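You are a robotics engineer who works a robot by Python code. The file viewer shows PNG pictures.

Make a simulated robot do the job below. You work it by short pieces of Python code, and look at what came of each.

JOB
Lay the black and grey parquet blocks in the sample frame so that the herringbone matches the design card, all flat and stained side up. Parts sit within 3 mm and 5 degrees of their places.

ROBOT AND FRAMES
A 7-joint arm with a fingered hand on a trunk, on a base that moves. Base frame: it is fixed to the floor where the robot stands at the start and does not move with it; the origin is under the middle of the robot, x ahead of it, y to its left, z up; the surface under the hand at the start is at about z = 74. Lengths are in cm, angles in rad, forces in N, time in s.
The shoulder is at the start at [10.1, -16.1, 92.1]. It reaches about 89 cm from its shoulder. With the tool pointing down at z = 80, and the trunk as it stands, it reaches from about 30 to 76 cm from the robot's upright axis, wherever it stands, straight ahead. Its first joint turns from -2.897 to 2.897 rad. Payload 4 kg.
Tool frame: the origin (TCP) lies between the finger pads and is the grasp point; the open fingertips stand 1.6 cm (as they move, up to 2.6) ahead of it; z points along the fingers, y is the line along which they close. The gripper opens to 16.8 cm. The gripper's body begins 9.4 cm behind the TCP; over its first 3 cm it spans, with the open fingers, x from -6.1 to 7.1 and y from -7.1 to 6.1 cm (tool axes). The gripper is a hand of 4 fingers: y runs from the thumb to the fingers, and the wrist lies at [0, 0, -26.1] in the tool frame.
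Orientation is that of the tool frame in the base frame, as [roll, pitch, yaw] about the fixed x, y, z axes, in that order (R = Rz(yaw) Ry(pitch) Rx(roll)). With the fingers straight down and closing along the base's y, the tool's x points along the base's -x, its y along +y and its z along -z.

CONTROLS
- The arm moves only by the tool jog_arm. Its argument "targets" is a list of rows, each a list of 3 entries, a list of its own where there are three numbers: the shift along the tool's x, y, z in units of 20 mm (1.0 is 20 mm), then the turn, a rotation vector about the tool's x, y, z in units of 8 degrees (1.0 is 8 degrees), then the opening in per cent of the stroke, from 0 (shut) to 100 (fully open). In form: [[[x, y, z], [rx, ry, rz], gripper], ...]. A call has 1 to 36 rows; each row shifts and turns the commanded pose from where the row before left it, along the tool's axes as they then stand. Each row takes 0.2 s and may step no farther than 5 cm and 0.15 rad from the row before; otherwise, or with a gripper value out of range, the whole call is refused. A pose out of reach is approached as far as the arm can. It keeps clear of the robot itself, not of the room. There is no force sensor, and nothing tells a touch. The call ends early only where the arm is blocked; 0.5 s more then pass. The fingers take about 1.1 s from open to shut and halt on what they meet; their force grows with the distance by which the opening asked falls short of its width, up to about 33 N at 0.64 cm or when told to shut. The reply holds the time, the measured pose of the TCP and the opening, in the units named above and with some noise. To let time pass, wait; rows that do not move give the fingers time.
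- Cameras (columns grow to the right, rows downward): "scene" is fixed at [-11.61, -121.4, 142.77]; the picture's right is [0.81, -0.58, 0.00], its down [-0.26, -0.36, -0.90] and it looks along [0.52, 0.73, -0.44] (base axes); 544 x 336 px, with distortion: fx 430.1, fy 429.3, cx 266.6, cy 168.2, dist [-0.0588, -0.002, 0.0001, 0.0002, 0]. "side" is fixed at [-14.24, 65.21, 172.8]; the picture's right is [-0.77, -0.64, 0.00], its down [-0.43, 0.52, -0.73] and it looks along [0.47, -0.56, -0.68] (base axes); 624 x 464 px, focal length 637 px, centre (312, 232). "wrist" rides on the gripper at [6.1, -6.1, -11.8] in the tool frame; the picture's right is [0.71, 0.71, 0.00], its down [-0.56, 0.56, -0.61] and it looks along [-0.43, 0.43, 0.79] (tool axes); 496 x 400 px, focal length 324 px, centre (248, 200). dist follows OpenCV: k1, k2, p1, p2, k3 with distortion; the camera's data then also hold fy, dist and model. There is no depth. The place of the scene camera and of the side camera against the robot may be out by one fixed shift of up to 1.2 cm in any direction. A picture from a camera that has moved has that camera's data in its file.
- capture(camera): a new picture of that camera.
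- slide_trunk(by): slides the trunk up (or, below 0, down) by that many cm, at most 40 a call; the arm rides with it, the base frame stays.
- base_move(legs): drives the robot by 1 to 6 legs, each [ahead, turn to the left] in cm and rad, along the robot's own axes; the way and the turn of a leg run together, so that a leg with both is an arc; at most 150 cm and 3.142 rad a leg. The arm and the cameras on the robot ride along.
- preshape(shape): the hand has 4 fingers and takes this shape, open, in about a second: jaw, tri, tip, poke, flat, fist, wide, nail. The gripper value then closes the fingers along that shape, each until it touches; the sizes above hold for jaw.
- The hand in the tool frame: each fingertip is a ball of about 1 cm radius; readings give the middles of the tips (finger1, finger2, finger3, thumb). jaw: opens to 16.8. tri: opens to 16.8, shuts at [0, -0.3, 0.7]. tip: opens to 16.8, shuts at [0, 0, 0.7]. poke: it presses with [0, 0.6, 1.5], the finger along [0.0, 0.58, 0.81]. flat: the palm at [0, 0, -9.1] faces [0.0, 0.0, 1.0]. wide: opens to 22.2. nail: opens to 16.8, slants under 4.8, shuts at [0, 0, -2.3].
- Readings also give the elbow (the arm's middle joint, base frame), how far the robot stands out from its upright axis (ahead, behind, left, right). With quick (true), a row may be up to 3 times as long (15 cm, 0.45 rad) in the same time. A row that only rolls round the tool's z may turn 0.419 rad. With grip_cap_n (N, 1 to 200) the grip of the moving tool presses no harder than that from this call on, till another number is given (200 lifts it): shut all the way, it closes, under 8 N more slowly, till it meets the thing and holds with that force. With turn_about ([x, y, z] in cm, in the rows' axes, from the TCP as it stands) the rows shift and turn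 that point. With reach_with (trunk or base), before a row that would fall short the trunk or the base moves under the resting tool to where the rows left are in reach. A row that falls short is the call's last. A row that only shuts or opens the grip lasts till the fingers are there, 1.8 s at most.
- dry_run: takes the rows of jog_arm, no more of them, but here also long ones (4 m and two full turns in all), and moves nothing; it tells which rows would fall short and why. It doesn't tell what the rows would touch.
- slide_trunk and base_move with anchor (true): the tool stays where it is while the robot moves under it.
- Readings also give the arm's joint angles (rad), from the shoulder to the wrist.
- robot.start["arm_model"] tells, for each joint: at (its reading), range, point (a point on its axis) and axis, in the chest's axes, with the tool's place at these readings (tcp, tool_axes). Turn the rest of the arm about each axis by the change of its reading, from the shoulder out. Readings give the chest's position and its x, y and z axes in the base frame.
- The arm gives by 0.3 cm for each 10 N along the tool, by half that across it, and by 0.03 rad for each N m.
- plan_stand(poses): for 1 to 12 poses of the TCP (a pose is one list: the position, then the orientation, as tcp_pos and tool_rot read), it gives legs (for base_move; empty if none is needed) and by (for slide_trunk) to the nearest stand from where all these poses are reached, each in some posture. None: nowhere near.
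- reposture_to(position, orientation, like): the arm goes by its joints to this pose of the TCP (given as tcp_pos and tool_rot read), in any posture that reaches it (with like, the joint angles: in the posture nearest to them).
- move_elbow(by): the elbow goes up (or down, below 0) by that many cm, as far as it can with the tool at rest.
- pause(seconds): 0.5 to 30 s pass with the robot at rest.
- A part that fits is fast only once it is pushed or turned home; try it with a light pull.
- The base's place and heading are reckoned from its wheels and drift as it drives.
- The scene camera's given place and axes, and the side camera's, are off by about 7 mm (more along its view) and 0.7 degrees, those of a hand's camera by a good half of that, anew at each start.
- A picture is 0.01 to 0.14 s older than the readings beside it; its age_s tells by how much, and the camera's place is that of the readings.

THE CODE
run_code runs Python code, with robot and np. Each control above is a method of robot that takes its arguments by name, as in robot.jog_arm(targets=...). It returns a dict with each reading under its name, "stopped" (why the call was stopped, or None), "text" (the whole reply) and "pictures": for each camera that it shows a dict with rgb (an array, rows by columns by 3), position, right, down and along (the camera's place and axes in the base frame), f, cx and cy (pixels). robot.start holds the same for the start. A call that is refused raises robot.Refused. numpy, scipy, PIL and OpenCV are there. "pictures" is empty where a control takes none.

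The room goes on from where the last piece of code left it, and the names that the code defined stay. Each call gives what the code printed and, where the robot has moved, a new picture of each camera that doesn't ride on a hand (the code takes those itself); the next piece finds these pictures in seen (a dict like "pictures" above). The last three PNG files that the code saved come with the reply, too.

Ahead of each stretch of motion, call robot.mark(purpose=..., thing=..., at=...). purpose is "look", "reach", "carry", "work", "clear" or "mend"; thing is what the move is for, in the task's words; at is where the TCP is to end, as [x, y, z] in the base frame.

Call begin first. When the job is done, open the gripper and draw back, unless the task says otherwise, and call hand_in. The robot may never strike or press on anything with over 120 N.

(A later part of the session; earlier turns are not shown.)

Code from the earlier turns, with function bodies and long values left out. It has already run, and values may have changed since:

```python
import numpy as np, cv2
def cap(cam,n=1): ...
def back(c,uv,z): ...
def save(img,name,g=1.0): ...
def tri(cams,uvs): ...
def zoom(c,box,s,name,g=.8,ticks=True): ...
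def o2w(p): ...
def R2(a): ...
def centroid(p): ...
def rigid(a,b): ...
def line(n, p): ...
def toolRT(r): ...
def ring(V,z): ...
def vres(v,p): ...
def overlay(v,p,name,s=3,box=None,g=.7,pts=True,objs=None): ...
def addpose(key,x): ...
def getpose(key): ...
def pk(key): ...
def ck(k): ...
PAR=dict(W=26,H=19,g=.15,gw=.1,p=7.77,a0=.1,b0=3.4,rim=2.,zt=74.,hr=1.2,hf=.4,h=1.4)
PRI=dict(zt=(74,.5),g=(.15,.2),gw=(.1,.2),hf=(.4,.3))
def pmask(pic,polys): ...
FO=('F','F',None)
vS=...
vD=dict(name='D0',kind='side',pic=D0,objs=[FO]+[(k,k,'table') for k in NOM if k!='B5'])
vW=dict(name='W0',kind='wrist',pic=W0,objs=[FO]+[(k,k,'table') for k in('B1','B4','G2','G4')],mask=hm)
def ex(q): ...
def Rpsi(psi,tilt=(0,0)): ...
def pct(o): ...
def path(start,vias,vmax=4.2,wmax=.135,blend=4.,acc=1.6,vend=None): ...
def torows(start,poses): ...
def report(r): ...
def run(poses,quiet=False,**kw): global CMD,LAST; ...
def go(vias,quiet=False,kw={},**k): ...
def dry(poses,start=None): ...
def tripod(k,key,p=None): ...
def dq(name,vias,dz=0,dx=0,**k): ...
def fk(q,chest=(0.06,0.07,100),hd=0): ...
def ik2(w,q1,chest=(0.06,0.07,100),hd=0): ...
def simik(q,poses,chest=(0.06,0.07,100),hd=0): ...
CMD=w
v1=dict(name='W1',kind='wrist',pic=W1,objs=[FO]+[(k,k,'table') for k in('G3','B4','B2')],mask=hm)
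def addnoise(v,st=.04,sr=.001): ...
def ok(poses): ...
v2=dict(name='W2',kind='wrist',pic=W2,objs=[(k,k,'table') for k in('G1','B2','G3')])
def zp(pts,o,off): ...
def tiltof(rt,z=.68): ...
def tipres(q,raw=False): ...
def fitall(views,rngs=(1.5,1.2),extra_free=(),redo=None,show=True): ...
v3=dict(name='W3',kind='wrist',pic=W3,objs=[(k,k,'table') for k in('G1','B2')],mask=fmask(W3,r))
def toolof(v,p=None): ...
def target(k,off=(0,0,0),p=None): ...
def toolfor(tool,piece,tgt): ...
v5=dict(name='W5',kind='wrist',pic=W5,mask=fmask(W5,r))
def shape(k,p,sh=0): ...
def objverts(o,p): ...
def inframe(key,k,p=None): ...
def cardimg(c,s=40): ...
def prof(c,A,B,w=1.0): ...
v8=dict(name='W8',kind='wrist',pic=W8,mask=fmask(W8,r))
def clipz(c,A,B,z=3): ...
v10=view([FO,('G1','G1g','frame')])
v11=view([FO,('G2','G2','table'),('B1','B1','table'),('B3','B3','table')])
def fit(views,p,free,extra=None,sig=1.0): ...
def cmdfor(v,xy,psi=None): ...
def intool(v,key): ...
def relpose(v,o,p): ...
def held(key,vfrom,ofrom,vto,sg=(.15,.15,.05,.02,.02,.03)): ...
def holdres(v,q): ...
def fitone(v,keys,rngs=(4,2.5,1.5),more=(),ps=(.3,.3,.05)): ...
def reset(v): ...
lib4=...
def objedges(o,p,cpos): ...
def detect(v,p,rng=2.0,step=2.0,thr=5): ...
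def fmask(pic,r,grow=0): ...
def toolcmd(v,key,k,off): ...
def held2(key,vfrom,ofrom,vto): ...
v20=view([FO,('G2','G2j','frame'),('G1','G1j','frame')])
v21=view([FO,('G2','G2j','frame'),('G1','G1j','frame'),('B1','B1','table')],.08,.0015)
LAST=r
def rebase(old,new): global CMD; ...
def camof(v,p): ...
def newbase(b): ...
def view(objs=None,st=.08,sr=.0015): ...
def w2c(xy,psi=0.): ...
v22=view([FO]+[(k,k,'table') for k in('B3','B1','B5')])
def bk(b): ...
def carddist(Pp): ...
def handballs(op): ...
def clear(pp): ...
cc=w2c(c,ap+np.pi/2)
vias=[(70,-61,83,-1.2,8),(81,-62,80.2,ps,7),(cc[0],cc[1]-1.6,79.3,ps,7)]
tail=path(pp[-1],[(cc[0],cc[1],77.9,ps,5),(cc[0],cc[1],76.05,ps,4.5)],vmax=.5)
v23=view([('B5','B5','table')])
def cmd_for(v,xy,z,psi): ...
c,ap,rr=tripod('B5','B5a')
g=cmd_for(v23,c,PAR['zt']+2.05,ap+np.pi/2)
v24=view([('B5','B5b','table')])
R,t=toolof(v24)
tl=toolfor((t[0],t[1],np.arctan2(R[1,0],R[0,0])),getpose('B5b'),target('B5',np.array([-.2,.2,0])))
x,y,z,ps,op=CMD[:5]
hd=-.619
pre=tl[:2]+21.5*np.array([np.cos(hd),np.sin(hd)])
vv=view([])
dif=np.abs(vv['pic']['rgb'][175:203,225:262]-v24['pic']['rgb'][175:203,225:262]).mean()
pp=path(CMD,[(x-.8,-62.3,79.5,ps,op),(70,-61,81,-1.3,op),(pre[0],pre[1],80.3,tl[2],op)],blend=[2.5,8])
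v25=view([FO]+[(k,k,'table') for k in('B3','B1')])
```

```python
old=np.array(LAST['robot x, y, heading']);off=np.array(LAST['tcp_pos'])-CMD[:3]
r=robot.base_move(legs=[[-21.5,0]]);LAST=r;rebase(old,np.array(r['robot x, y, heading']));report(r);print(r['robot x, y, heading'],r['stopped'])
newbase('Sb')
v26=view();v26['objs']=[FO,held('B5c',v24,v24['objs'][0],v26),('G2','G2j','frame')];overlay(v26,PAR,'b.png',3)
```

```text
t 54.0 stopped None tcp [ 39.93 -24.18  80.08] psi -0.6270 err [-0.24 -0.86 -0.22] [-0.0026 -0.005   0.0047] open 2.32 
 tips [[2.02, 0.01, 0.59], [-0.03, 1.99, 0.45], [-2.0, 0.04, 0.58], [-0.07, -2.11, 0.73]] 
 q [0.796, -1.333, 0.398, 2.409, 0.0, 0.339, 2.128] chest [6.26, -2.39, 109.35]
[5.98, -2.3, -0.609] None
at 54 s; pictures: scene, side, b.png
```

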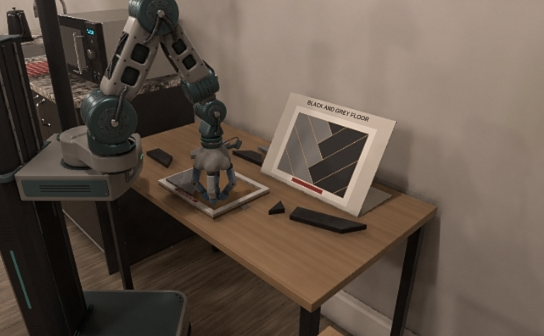

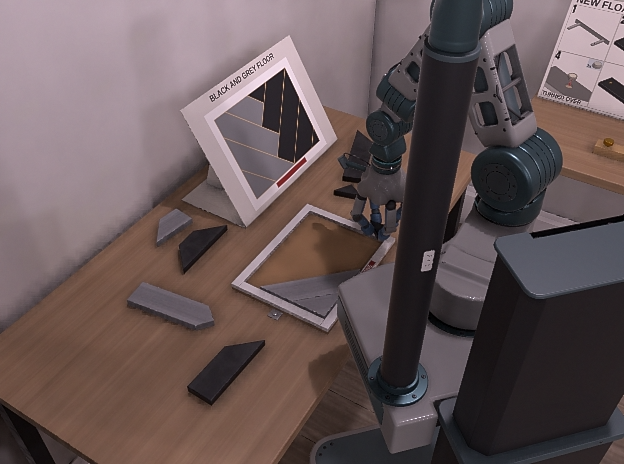

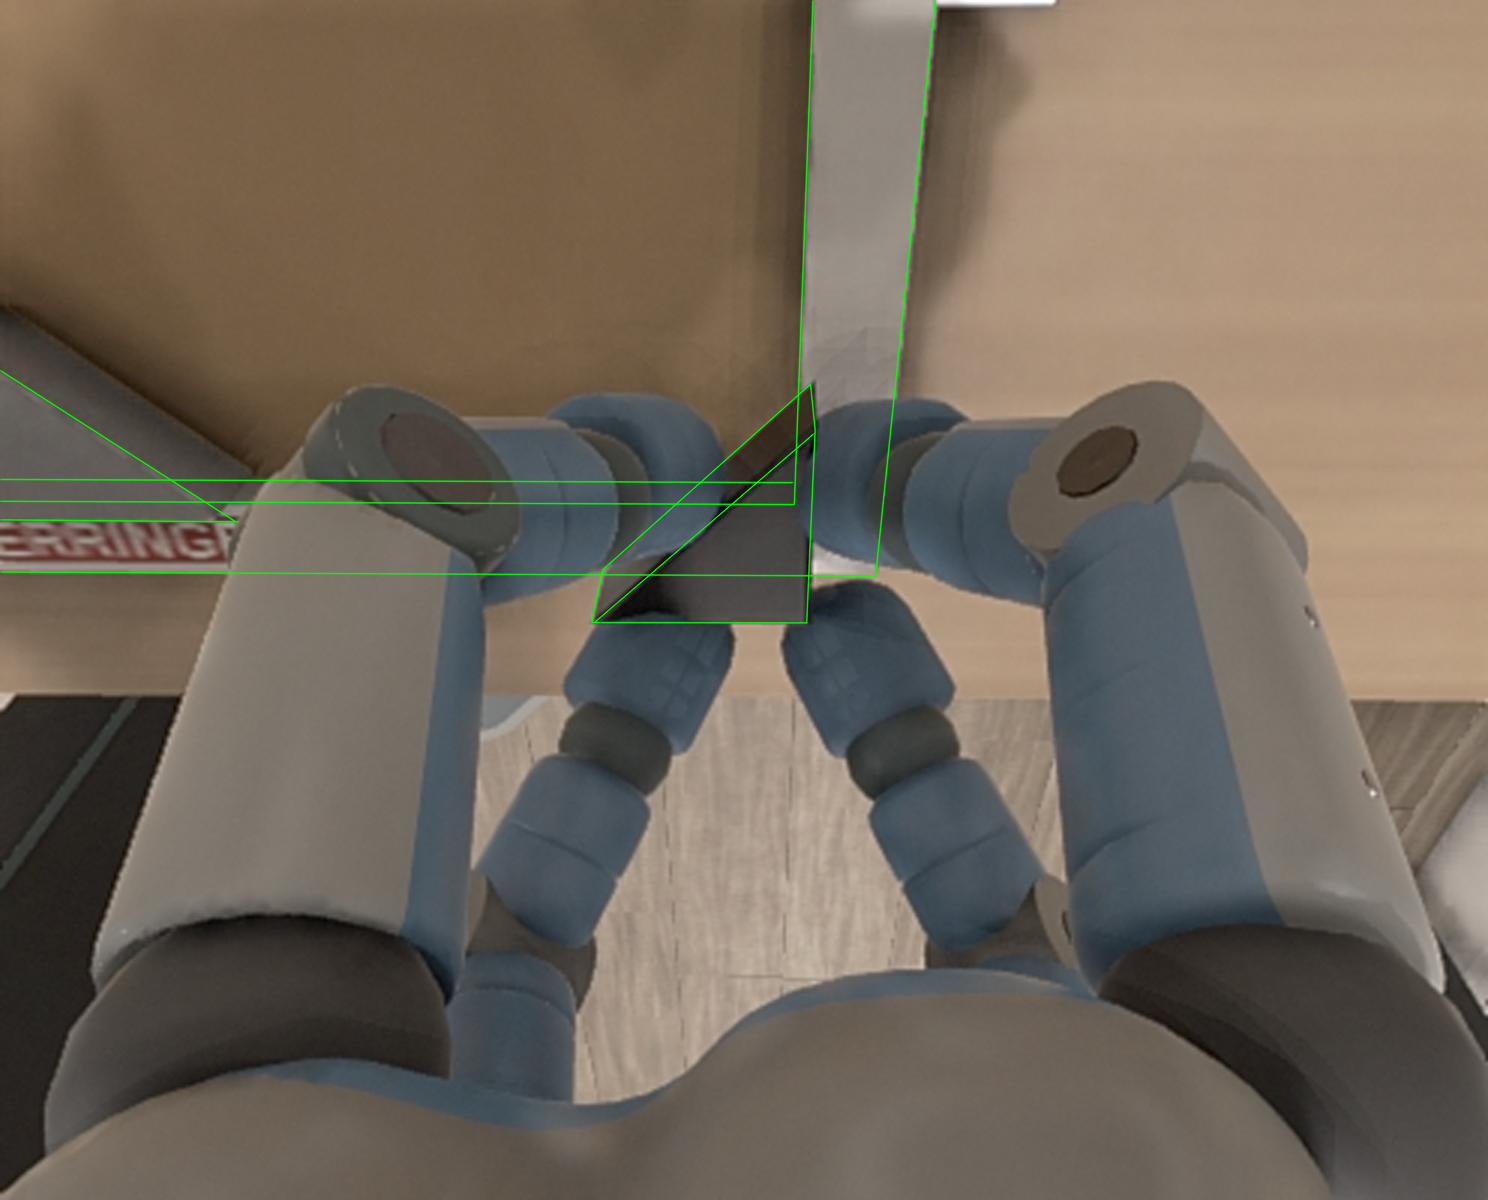

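```python
CMD[:3]=np.array(LAST['tcp_pos'])+[.05,-.05,0];CMD[3]=-.630;v26['cmd']=CMD.copy()
def exposed(Mi,nrm,o,objs,p):
    q=Mi[:2]+.6*nrm[:2];f=R2(-p['F_a'])@(q-[p['F_x'],p['F_y']])
    if abs(f[0])>p['W']/2 or abs(f[1])>p['H']/2:return False
    for o2 in objs:
        if o2 is not o and o2[2]=='frame':
            X=objverts(o2,p);n=len(X)//4
            if cv2.pointPolygonTest(X[n:2*n,:2].astype(np.float32),(float(q[0]),float(q[1])),False)>0:return False
    return True
_oe=objedges
def objedges(o,p,cpos,objs=()):
    X,E=_oe(o,p,cpos)
    if o[2]=='frame' and objs:
        n=len(X)//4
        for i in range(n):
            j=(i+1)%n;d=X[n+j]-X[n+i];nr=np.array([d[1],-d[0],0]);nr/=np.linalg.norm(nr)
            if nr@(cpos-X[n+i])>0:
                ss=np.linspace(.1,.9,5)
                if sum(exposed(X[n+i]+s*d,nr,o,objs,p) for s in ss)>=3:E.append((n+i,n+j,'bot'))
    return X,E
exec(lib4[lib4.index('def detect'):].replace("objedges(o,p,cp)","objedges(o,p,cp,v['objs'])"))
fitone(v26,['B5c'],(5,3.5,2,1.5),more=bk('Sb'));print([round(PAR[k],3) for k in bk('Sb')])
def toolcmd(v,key,k,off):
    R,t=toolof(v);a=toolfor((t[0],t[1],np.arctan2(R[1,0],R[0,0])),getpose(key),target(k,np.array(off,float)))
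    g=cmd_for(v,a[:2],0,a[2]);g[3]=v['cmd'][3]+(g[3]-v['cmd'][3]+np.pi)%(2*np.pi)-np.pi;return g[[0,1,3]]
def zcmd(v,z):return z-(toolof(v)[1][2]-v['cmd'][2])
a=toolcmd(v26,'B5c','B5',(-.2,.2,0));zz=zcmd(v26,77.6);print(a,zz,CMD)
pp=path(CMD,[(a[0],a[1],zz+1,a[2],CMD[4]),(a[0],a[1],zz,a[2],CMD[4])],vmax=1,acc=.7,vend=.35,blend=.5);assert ok(pp)
r=run(pp)
v27=view(st=.12);v27['objs']=[FO,held('B5d',v26,v26['objs'][1],v27),('G2','G2j','frame')];fitone(v27,['B5d'],(5,3.5,2,1.5));overlay(v27,PAR,'b.png',3)
```

```text
W27 n 159 res 0.21 tool [ 39.916 -24.114  80.19 ] -cmd [-0.064  0.116  0.11 ] [-0.0046 -0.0071 -0.0012]
  B5c pose [ 40.172 -23.592  -1.415] inframe [0.092 0.203 0.003] z,rx,ry [4.152, 0.001, 0.004] sd [0.101, 0.029, 0.012]
   slip [ 0.019  0.019 -0.01   0.    -0.004  0.002]
[0.006, 0.027, -0.0, -0.006]
[ 39.93045241 -23.94090994  -0.63334522] 77.49043531918446 [ 39.98 -24.23  80.08  -0.63   1.9    0.     0.  ]
t 55.4 stopped None tcp [ 39.88 -23.81  77.58] psi -0.6270 err [-0.05  0.13  0.09] [-0.0026 -0.005  -0.0064] open 2.32 
 tips [[2.02, 0.01, 0.59], [-0.02, 1.96, 0.59], [-2.0, 0.04, 0.58], [-0.07, -2.11, 0.73]] 
 q [0.84, -1.395, 0.524, 2.361, 0.0, 0.262, 2.143] chest [6.22, -2.31, 109.76]
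W28 n 139 res 0.22 tool [ 39.825 -23.773  77.667] -cmd [-0.105  0.168  0.177] [-0.0035 -0.0057 -0.0026]
  B5d pose [ 40.084 -23.265  -1.416] inframe [-0.245  0.166  0.003] z,rx,ry [1.636, 0.005, 0.001] sd [0.074, 0.034, 0.012]
   slip [ 0.007  0.012 -0.006  0.004 -0.002 -0.001]
at 55 s; pictures: scene, side, b.png
```

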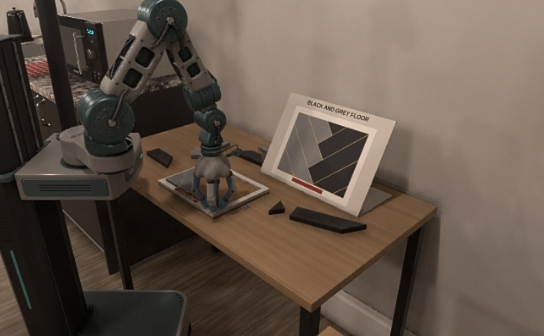

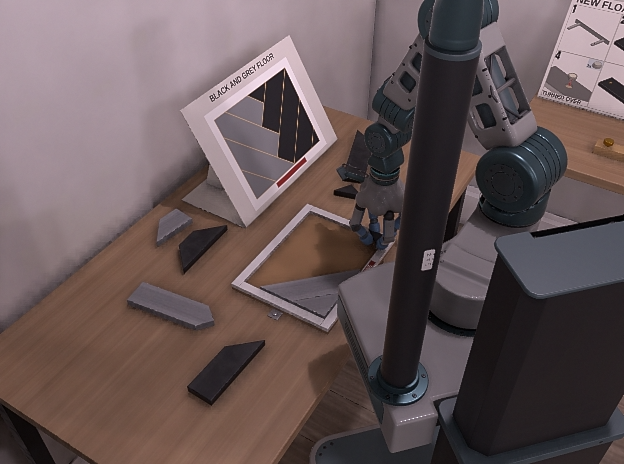

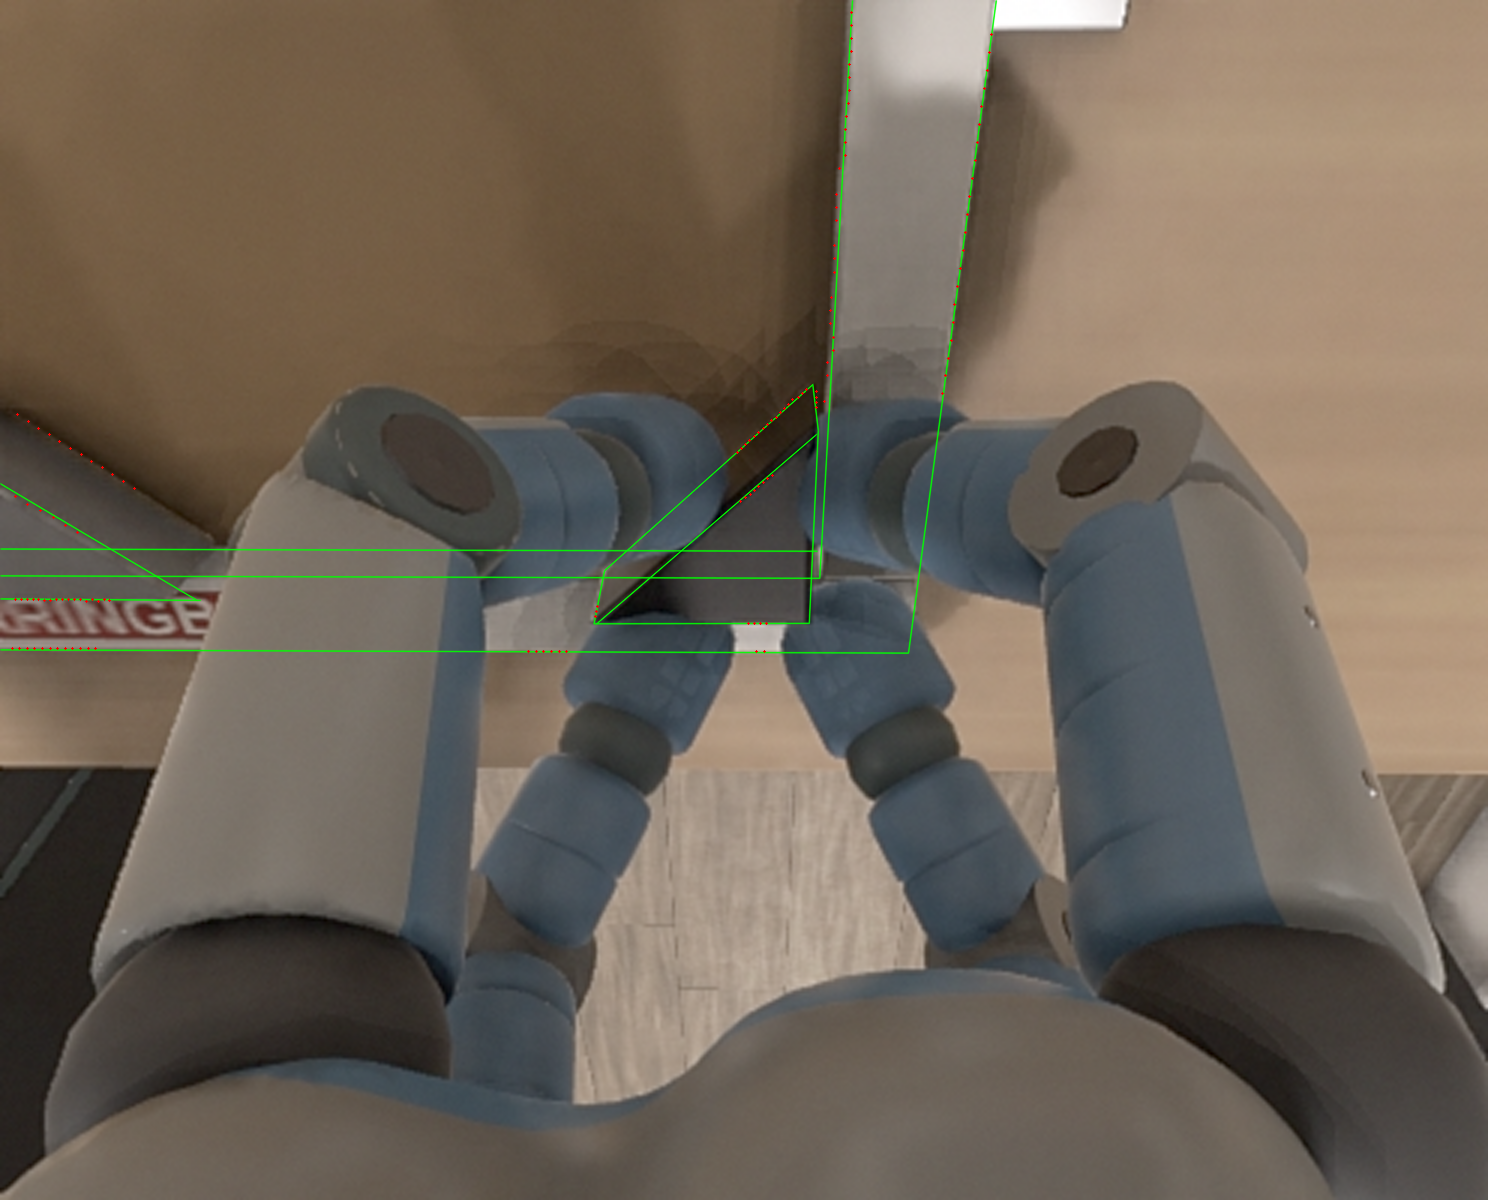

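```python
w=CMD.copy();r=run([w+[0,0,dz,0,0,0,0] for dz in(-.25,-.45)])
v28=view(st=.15);v28['objs']=[FO,held('B5e',v27,v27['objs'][1],v28,(.1,.1,.1,.03,.03,.03)),('G2','G2j','frame')];fitone(v28,['B5e'],(5,3.5,2,1.5))
save(np.hstack([zoom(q_['pic'],(160,110,340,280),4,None,.6) for q_ in(v27,v28)]),'a.png')
```

```text
t 56.0 stopped None tcp [ 39.8  -23.77  77.47] psi -0.6290 err [-0.13  0.17  0.43] [-0.0006 -0.004  -0.0043] open 2.33 
 tips [[2.02, 0.01, 0.59], [0.04, 2.01, 0.55], [-1.92, 0.05, 0.62], [-0.07, -2.11, 0.73]] 
 q [0.841, -1.393, 0.532, 2.36, -0.002, 0.253, 2.14] chest [6.17, -2.27, 109.78]
W29 n 138 res 0.24 tool [ 39.85  -23.784  77.557] -cmd [-0.081  0.157  0.517] [-0.0037 -0.0034 -0.0035]
  B5e pose [ 40.103 -23.274  -1.414] inframe [-0.232  0.184  0.005] z,rx,ry [1.535, 0.008, -0.003] sd [0.089, 0.035, 0.013]
   slip [-0.007  0.001 -0.01   0.005 -0.001 -0.001]
at 56 s; pictures: scene, side, a.png
```

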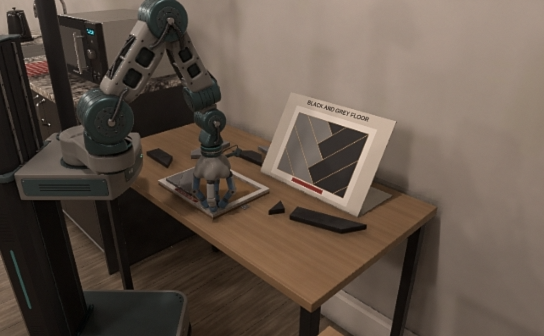

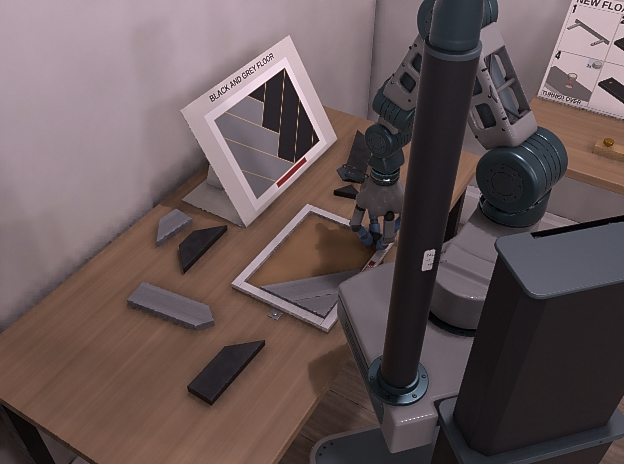

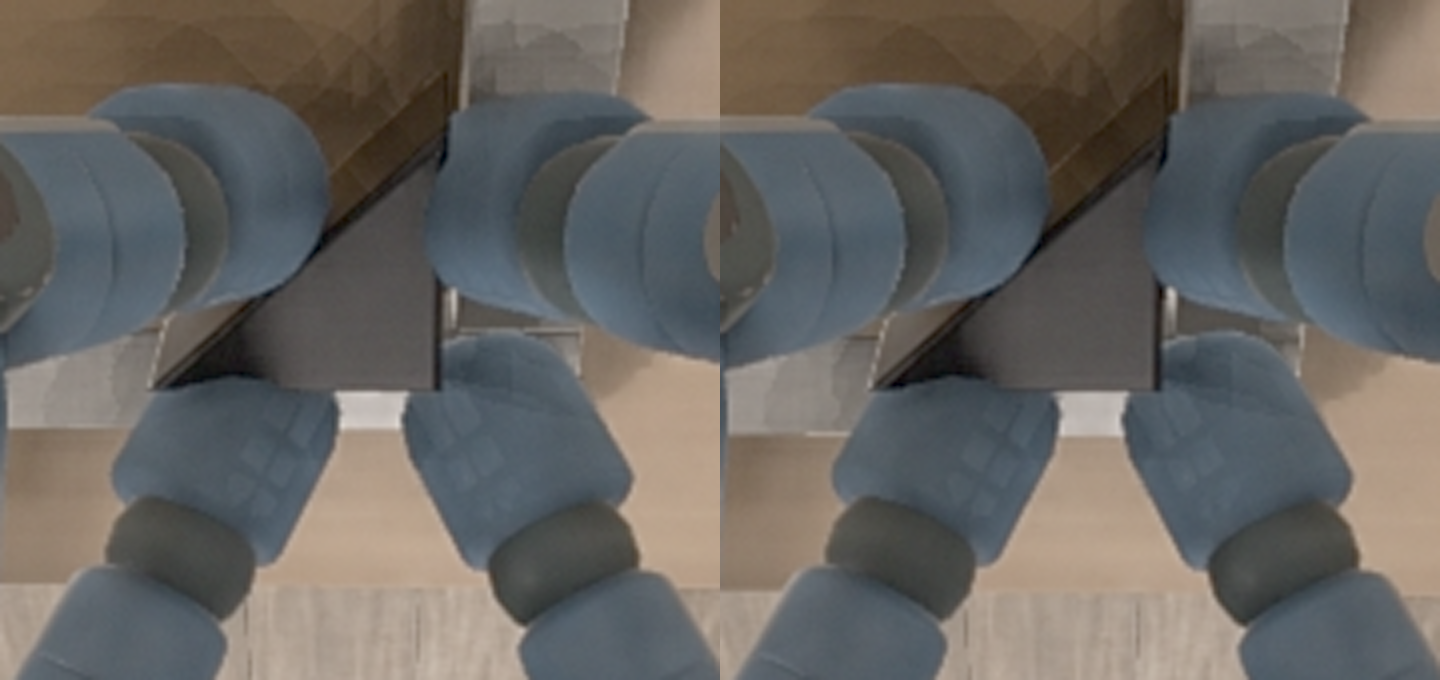

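```python
robot.mark(purpose='clear',thing='small black corner triangle parquet block',at=[float(CMD[0]),float(CMD[1]),77.6])
w=CMD.copy();w[2]+=.45;w2=w.copy();w2[4]=3.9
r=run([w,w2])
addpose('B5f',getpose('B5e'));v29=view([FO,('B5','B5f','frame'),('G2','G2j','frame')],st=.12);fitone(v29,['B5f'],(5,3.5,2,1.5));print(intool(v29,'B5f').round(2))
save(np.hstack([zoom(v29['pic'],(160,110,340,280),4,None,.6),overlay(v29,PAR,None,4,(160,110,340,280))]),'a.png')
```

```text
t 57.4 stopped None tcp [ 39.79 -23.84  77.6 ] psi -0.6290 err [-0.14  0.1   0.11] [-0.0026 -0.006  -0.0044] open 3.84 
 tips [[2.9, 0.01, 0.65], [-0.06, 2.76, 0.66], [-2.82, -0.05, 0.55], [0.0, -2.87, 0.69]] 
 q [0.84, -1.393, 0.525, 2.361, 0.0, 0.258, 2.142] chest [6.21, -2.3, 109.76]
W30 n 111 res 0.25 tool [ 39.985 -23.779  77.647] -cmd [0.055 0.162 0.157] [-0.002  -0.0047 -0.0042]
  B5f pose [ 39.867 -23.335  -1.418] inframe [-0.208 -0.059  0.001] z,rx,ry [0, 0, 0] sd [0.051, 0.069, 0.033]
[[-2.93 -1.    2.98]
 [-0.36  1.59  2.97]
 [ 2.23 -0.98  2.95]]
at 57 s; pictures: scene, side, a.png
```

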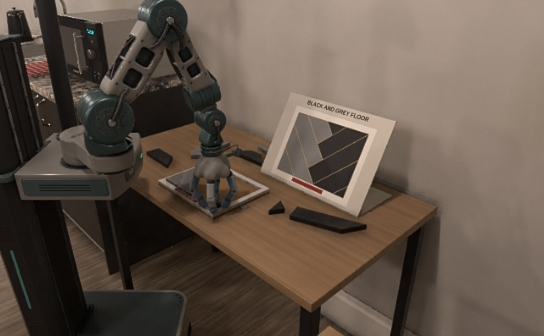

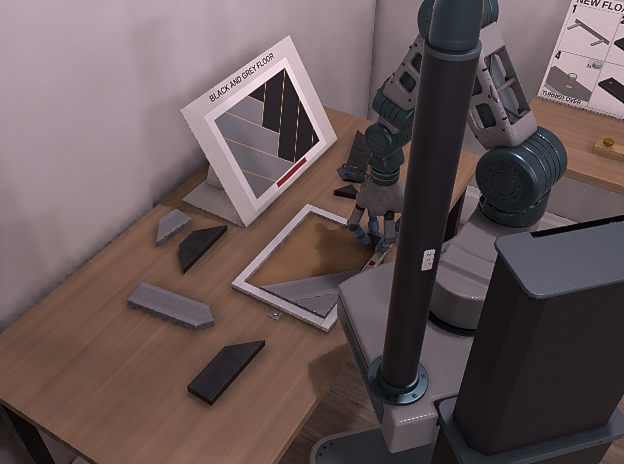

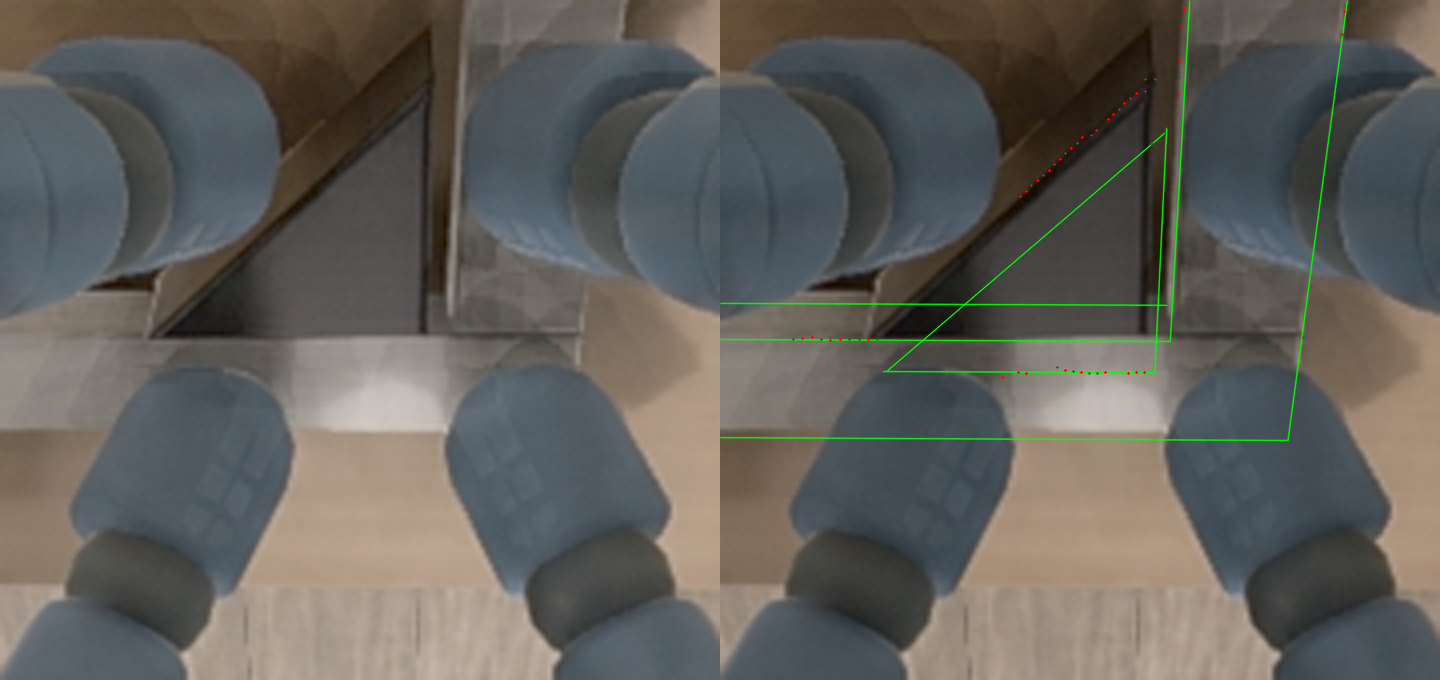

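```python
addpose('B5f',target('B5',np.array([-.45,.5,0])));reset(v29);fitone(v29,['B5f'],(5,3.5,2,1.5));X=intool(v29,'B5f');print(X.round(2));d=inframe('B5f','B5')
L=(X[[0,2],1].mean()+2.87-.68)+np.hypot(*d[:2])+.22;print(L);assert 1<L<1.7
w=CMD.copy();e=np.array([np.sin(w[3]),-np.cos(w[3])])
robot.mark(purpose='work',thing='small black corner triangle parquet block',at=[float(w[0]+L*e[0]),float(w[1]+L*e[1]),77.6])
r=run([w+np.r_[e*s*L,0,0,0,0,0] for s in(.2,.5,.75,.92,1)])
addpose('B5g',target('B5',np.array([-.03,.03,0])));v30=view([FO,('B5','B5g','frame'),('G2','G2j','frame')],st=.12);fitone(v30,['B5g'],(5,3.5,2,1.5),ps=(.1,.1,.02))
save(np.hstack([zoom(v30['pic'],(160,90,340,260),4,None,.6),overlay(v30,PAR,None,4,(160,90,340,260))]),'a.png')
```

```text
W30 n 143 res 0.23 tool [ 39.875 -23.79   77.687] -cmd [-0.055  0.151  0.196] [-0.0025 -0.0049 -0.0041]
  B5f pose [ 40.167 -23.024  -1.406] inframe [-0.47   0.284  0.012] z,rx,ry [0, 0, 0] sd [0.068, 0.027, 0.014]
[[-2.8  -1.47  3.02]
 [-0.2   1.09  3.01]
 [ 2.36 -1.51  2.99]]
1.467829180775251
t 58.9 stopped None tcp [ 39.11 -24.92  77.71] psi -0.6290 err [0.05 0.2  0.22] [-0.0006 -0.006  -0.0043] open 4.01 
 tips [[2.9, 0.01, 0.65], [0.03, 2.87, 0.72], [-2.82, -0.05, 0.55], [0.06, -3.19, 0.73]] 
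 q [0.867, -1.375, 0.517, 2.375, -0.003, 0.253, 2.096] chest [6.21, -2.29, 109.76]
W31 n 127 res 0.12 tool [ 39.007 -24.949  77.731] -cmd [-0.054  0.175  0.24 ] [-0.0001 -0.0044 -0.0048]
  B5g pose [ 39.88  -23.57   -1.419] inframe [ 0.026 -0.082 -0.   ] z,rx,ry [0, 0, 0] sd [0.025, 0.042, 0.01]
at 59 s; pictures: scene, side, a.png
```

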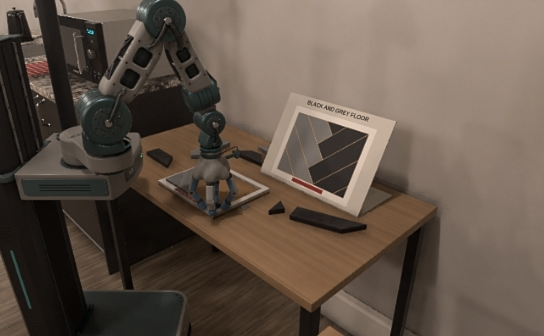

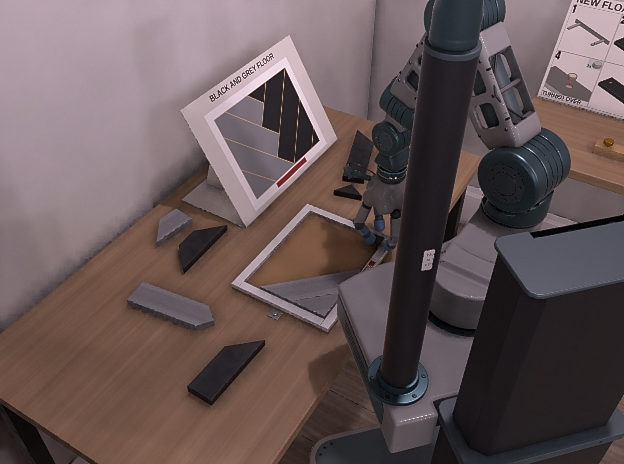

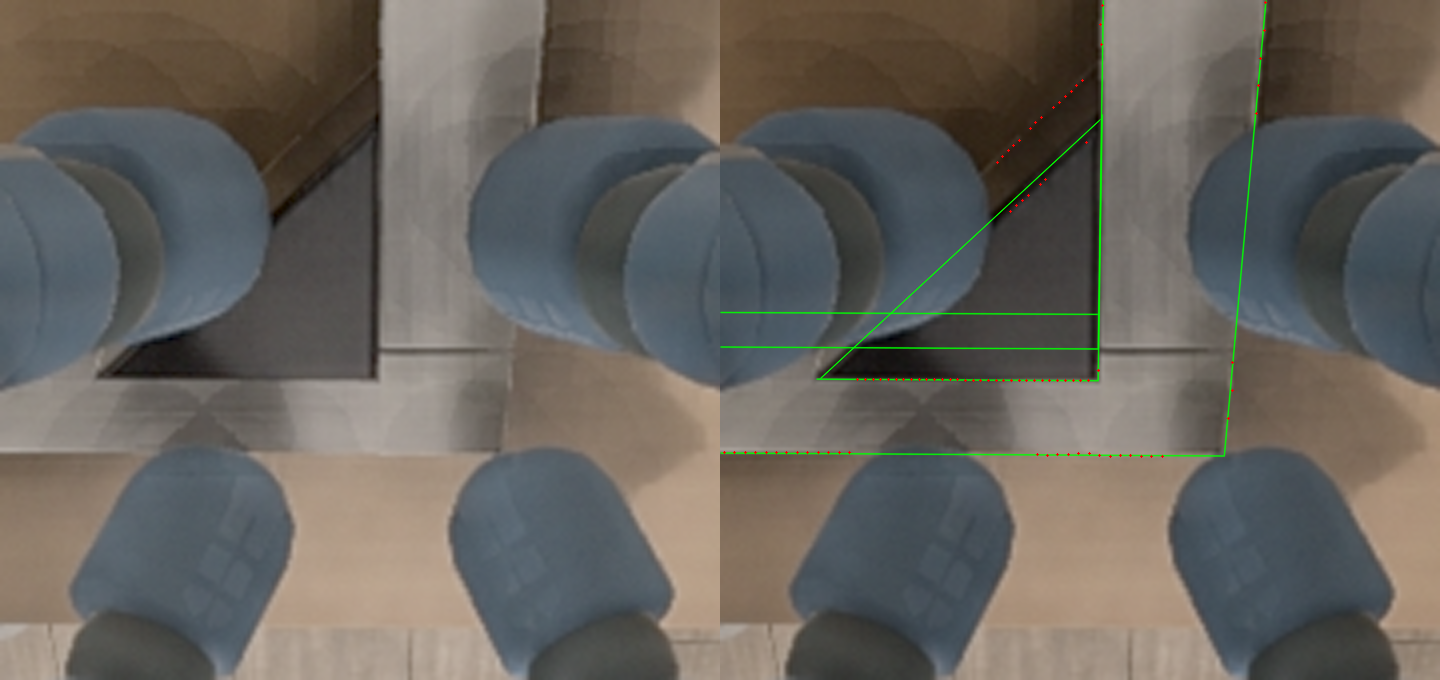

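```python
def quad(k,key,d,s=0.):
    """point d inside the longest side, s along it from its middle; and the direction of that side"""
    V=shape(k,PAR);E=np.roll(V,-1,0)-V;i=np.linalg.norm(E,axis=1).argmax();e=E[i]/np.linalg.norm(E[i]);nn=np.array([-e[1],e[0]]);R=R2(PAR[key+'_a'])
    w=R@e;return R@(V[i]+E[i]/2+d*nn+s*e)+getpose(key)[:2],np.arctan2(w[1],w[0])
c,an=quad('B4','B4',2.4);ps=PAR['B4_a'];print(c,an,ps);cc=w2c(c,ps)
robot.mark(purpose='reach',thing='black trapezoid parquet block',at=[float(c[0]),float(c[1]),76.3])
w=CMD.copy()
pp=path(CMD,[(w[0]-1.1*e[0],w[1]-1.1*e[1],79.8,w[3],4.2),(57,-1,82,.4,9),(cc[0],cc[1],80.3,cc[2],11)],blend=[1.3,10]);clear(pp);assert ok(pp)
r=run(pp)
v31=view([(k,k,'table') for k in('B4','G4')]);overlay(v31,PAR,'a.png',3)
```

```text
[70.03447793  2.24257738] -1.385729909826974 0.970464580365371
card clearance (np.float64(3.1), 11, [0.0, 7.6, -5.6, 1.8]) table back edge 9.4
t 62.4 stopped None tcp [69.94  2.57 80.39] psi 0.9730 err [-0.09  0.35  0.09] [ 0.0076 -0.002  -0.0024] open 10.91 
 tips [[6.4, 0.04, 0.68], [0.03, 6.44, 0.76], [-6.41, 0.0, 0.69], [-0.02, -6.39, 0.75]] 
 q [-0.014, -0.965, 0.972, 1.253, -0.007, 0.922, 0.97] chest [6.24, -2.34, 109.28]
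at 62 s; pictures: scene, side, a.png
```

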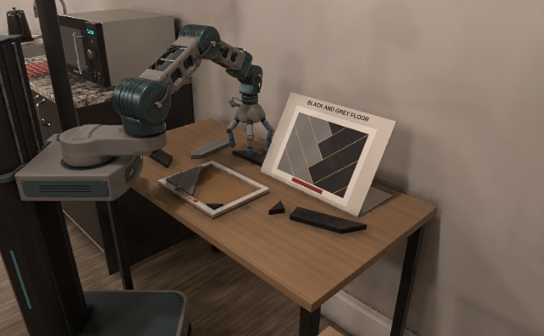

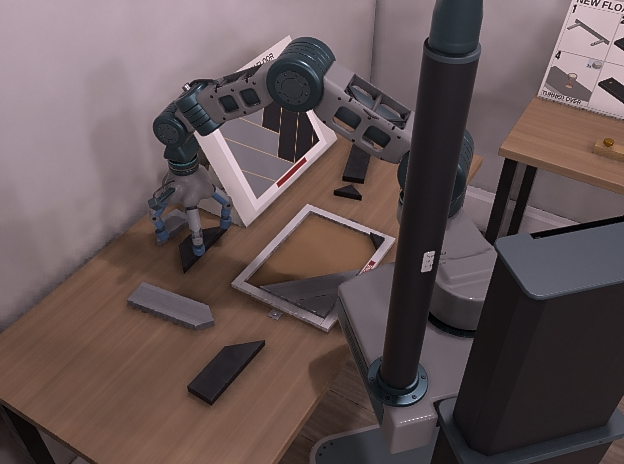

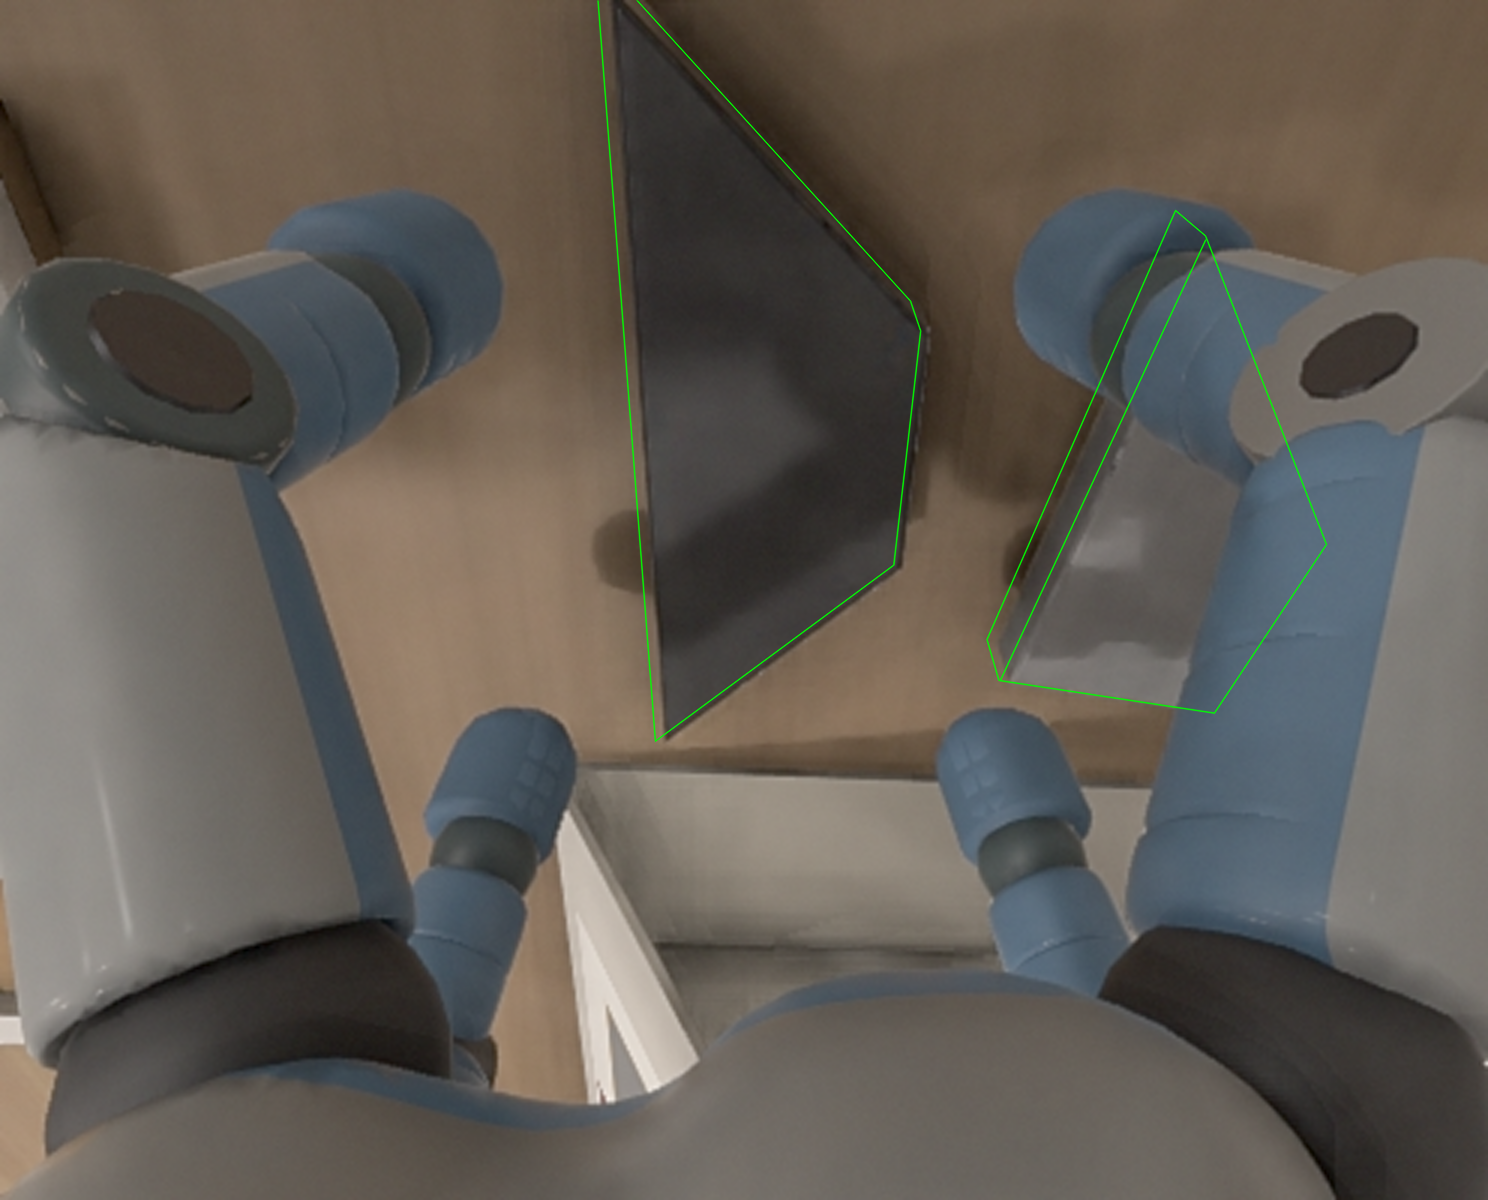

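```python
addnoise(v31,.3,.002);fitone(v31,[],(7,5,3,1.5));addnoise(v31,.1,.0015)
v23['objs']=[('B5','B5','table')]
for v in(v21,v22,v23,v30):addnoise(v,.1,.0015)
v30['objs']=[FO,('B5','B5g','frame'),('G2','G2j','frame')]
for j,s in zip(pk('B5g'),(.15,.15,.02)):PRI[j]=(PAR[j],s)
fitone(v21,[],(4,2.5,1.5))
VIEWS=[vS,vD,vW,v1,v2,v3,v5,v8,v10,v11,v20,v21,v22,v23,v30,v31]
sd=fitall(VIEWS,(1.5,1.2),extra_free=bk('Sa')+bk('Sb'));print([round(PAR[k],3) for k in bk('Sa')+bk('Sb')])
for k in('G1g','G1j','G2j','B5g'):print(k,inframe(k,k[:2]).round(3))
overlay(v31,PAR,'a.png',5,(180,0,450,260));overlay(v21,PAR,'b.png',4,(160,0,496,310))
```

```text
W32 n 340 res 0.29 tool [69.879  2.614 80.548] -cmd [-0.147  0.395  0.248] [ 0.0081 -0.0015 -0.0026]
W21 n 620 res 0.15 tool [38.782 -2.091 89.437] -cmd [-0.049  0.034  0.397] [ 0.0025  0.0001 -0.0061]
[('S0', 671, 0.1), ('D0', 1257, 0.09), ('W0', 867, 0.11), ('W1', 578, 0.1), ('W2', 357, 0.27), ('W3', 155, 0.16), ('W5', 179, 0.18), ('W8', 186, 0.23), ('W10', 263, 0.14), ('W11', 386, 0.27), ('W20', 374, 0.11), ('W21', 576, 0.1), ('W22', 292, 0.16), ('W23', 96, 0.53), ('W31', 119, 0.11), ('W32', 337, 0.16)]
W=26.405(0.037) H=19.441(0.032) rim=1.800(0.008) zt=73.917(0.098) hr=1.617(0.035) hf=0.752(0.040) h=1.585(0.024) g=0.092(0.022) gw=0.012(0.029) p=7.825(0.028) a0=0.317(0.026) b0=3.592(0.033) ch=0.039(0.019) ta=1.203(0.038) tb=1.213(0.029) tc=1.164(0.177) tn=0.188(0.038) ts=0.020(0.148) wrist_t0=-0.105(0.028) wrist_t1=-0.302(0.053) wrist_t2=-0.789(0.080) wrist_r0=0.006(0.001) wrist_r1=-0.008(0.001) wrist_r2=-0.000(0.001) F_x=46.394(0.038) F_y=-10.553(0.031) F_a=-1.419(0.001)
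{'W0': [0.019, -0.022, 0.056, 0.0, -0.001, -0.001], 'W1': [-0.008, -0.006, -0.083, -0.0, 0.001, 0.0], 'W2': [0.019, 0.011, -0.061, -0.0, -0.0, -0.0], 'W3': [0.026, -0.179, 0.101, -0.0, -0.0, 0.0], 'W5': [0.036, 0.034, -0.034, 0.0, 0.0, 0.0], 'W8': [0.025, 0.026, 0.03, 0.0, -0.0, 0.0], 'W10': [0.028, 0.013, 0.039, 0.0, -0.0, 0.0], 'W11': [-0.079, 0.048, -0.094, 0.0, 0.001, 0.0], 'W20': [-0.041, -0.029, 0.018, 0.0, 0.0, 0.0], 'W21': [0.01, 0.005, 0.102, -0.0, -0.0, 0.001], 'W22': [0.005, 0.003, 0.078, 0.0, 0.0, -0.0], 'W23': [-0.003, -0.002, 0.015, 0.0, 0.0, 0.0], 'W31': [0.021, -0.051, -0.016, -0.0, -0.0, -0.0], 'W32': [-0.026, 0.05, 0.062, 0.0, 0.0, -0.0]}
[0.069, 0.04, -0.006, 0.023, -0.173, -0.03, 0.002, 0.011]
G1g [ 0.091  0.014 -0.003]
G1j [ 0.025 -0.021 -0.   ]
G2j [-0.    -0.06  -0.005]
B5g [ 0.015 -0.06   0.002]
at 62 s; pictures: a.png, b.png
```

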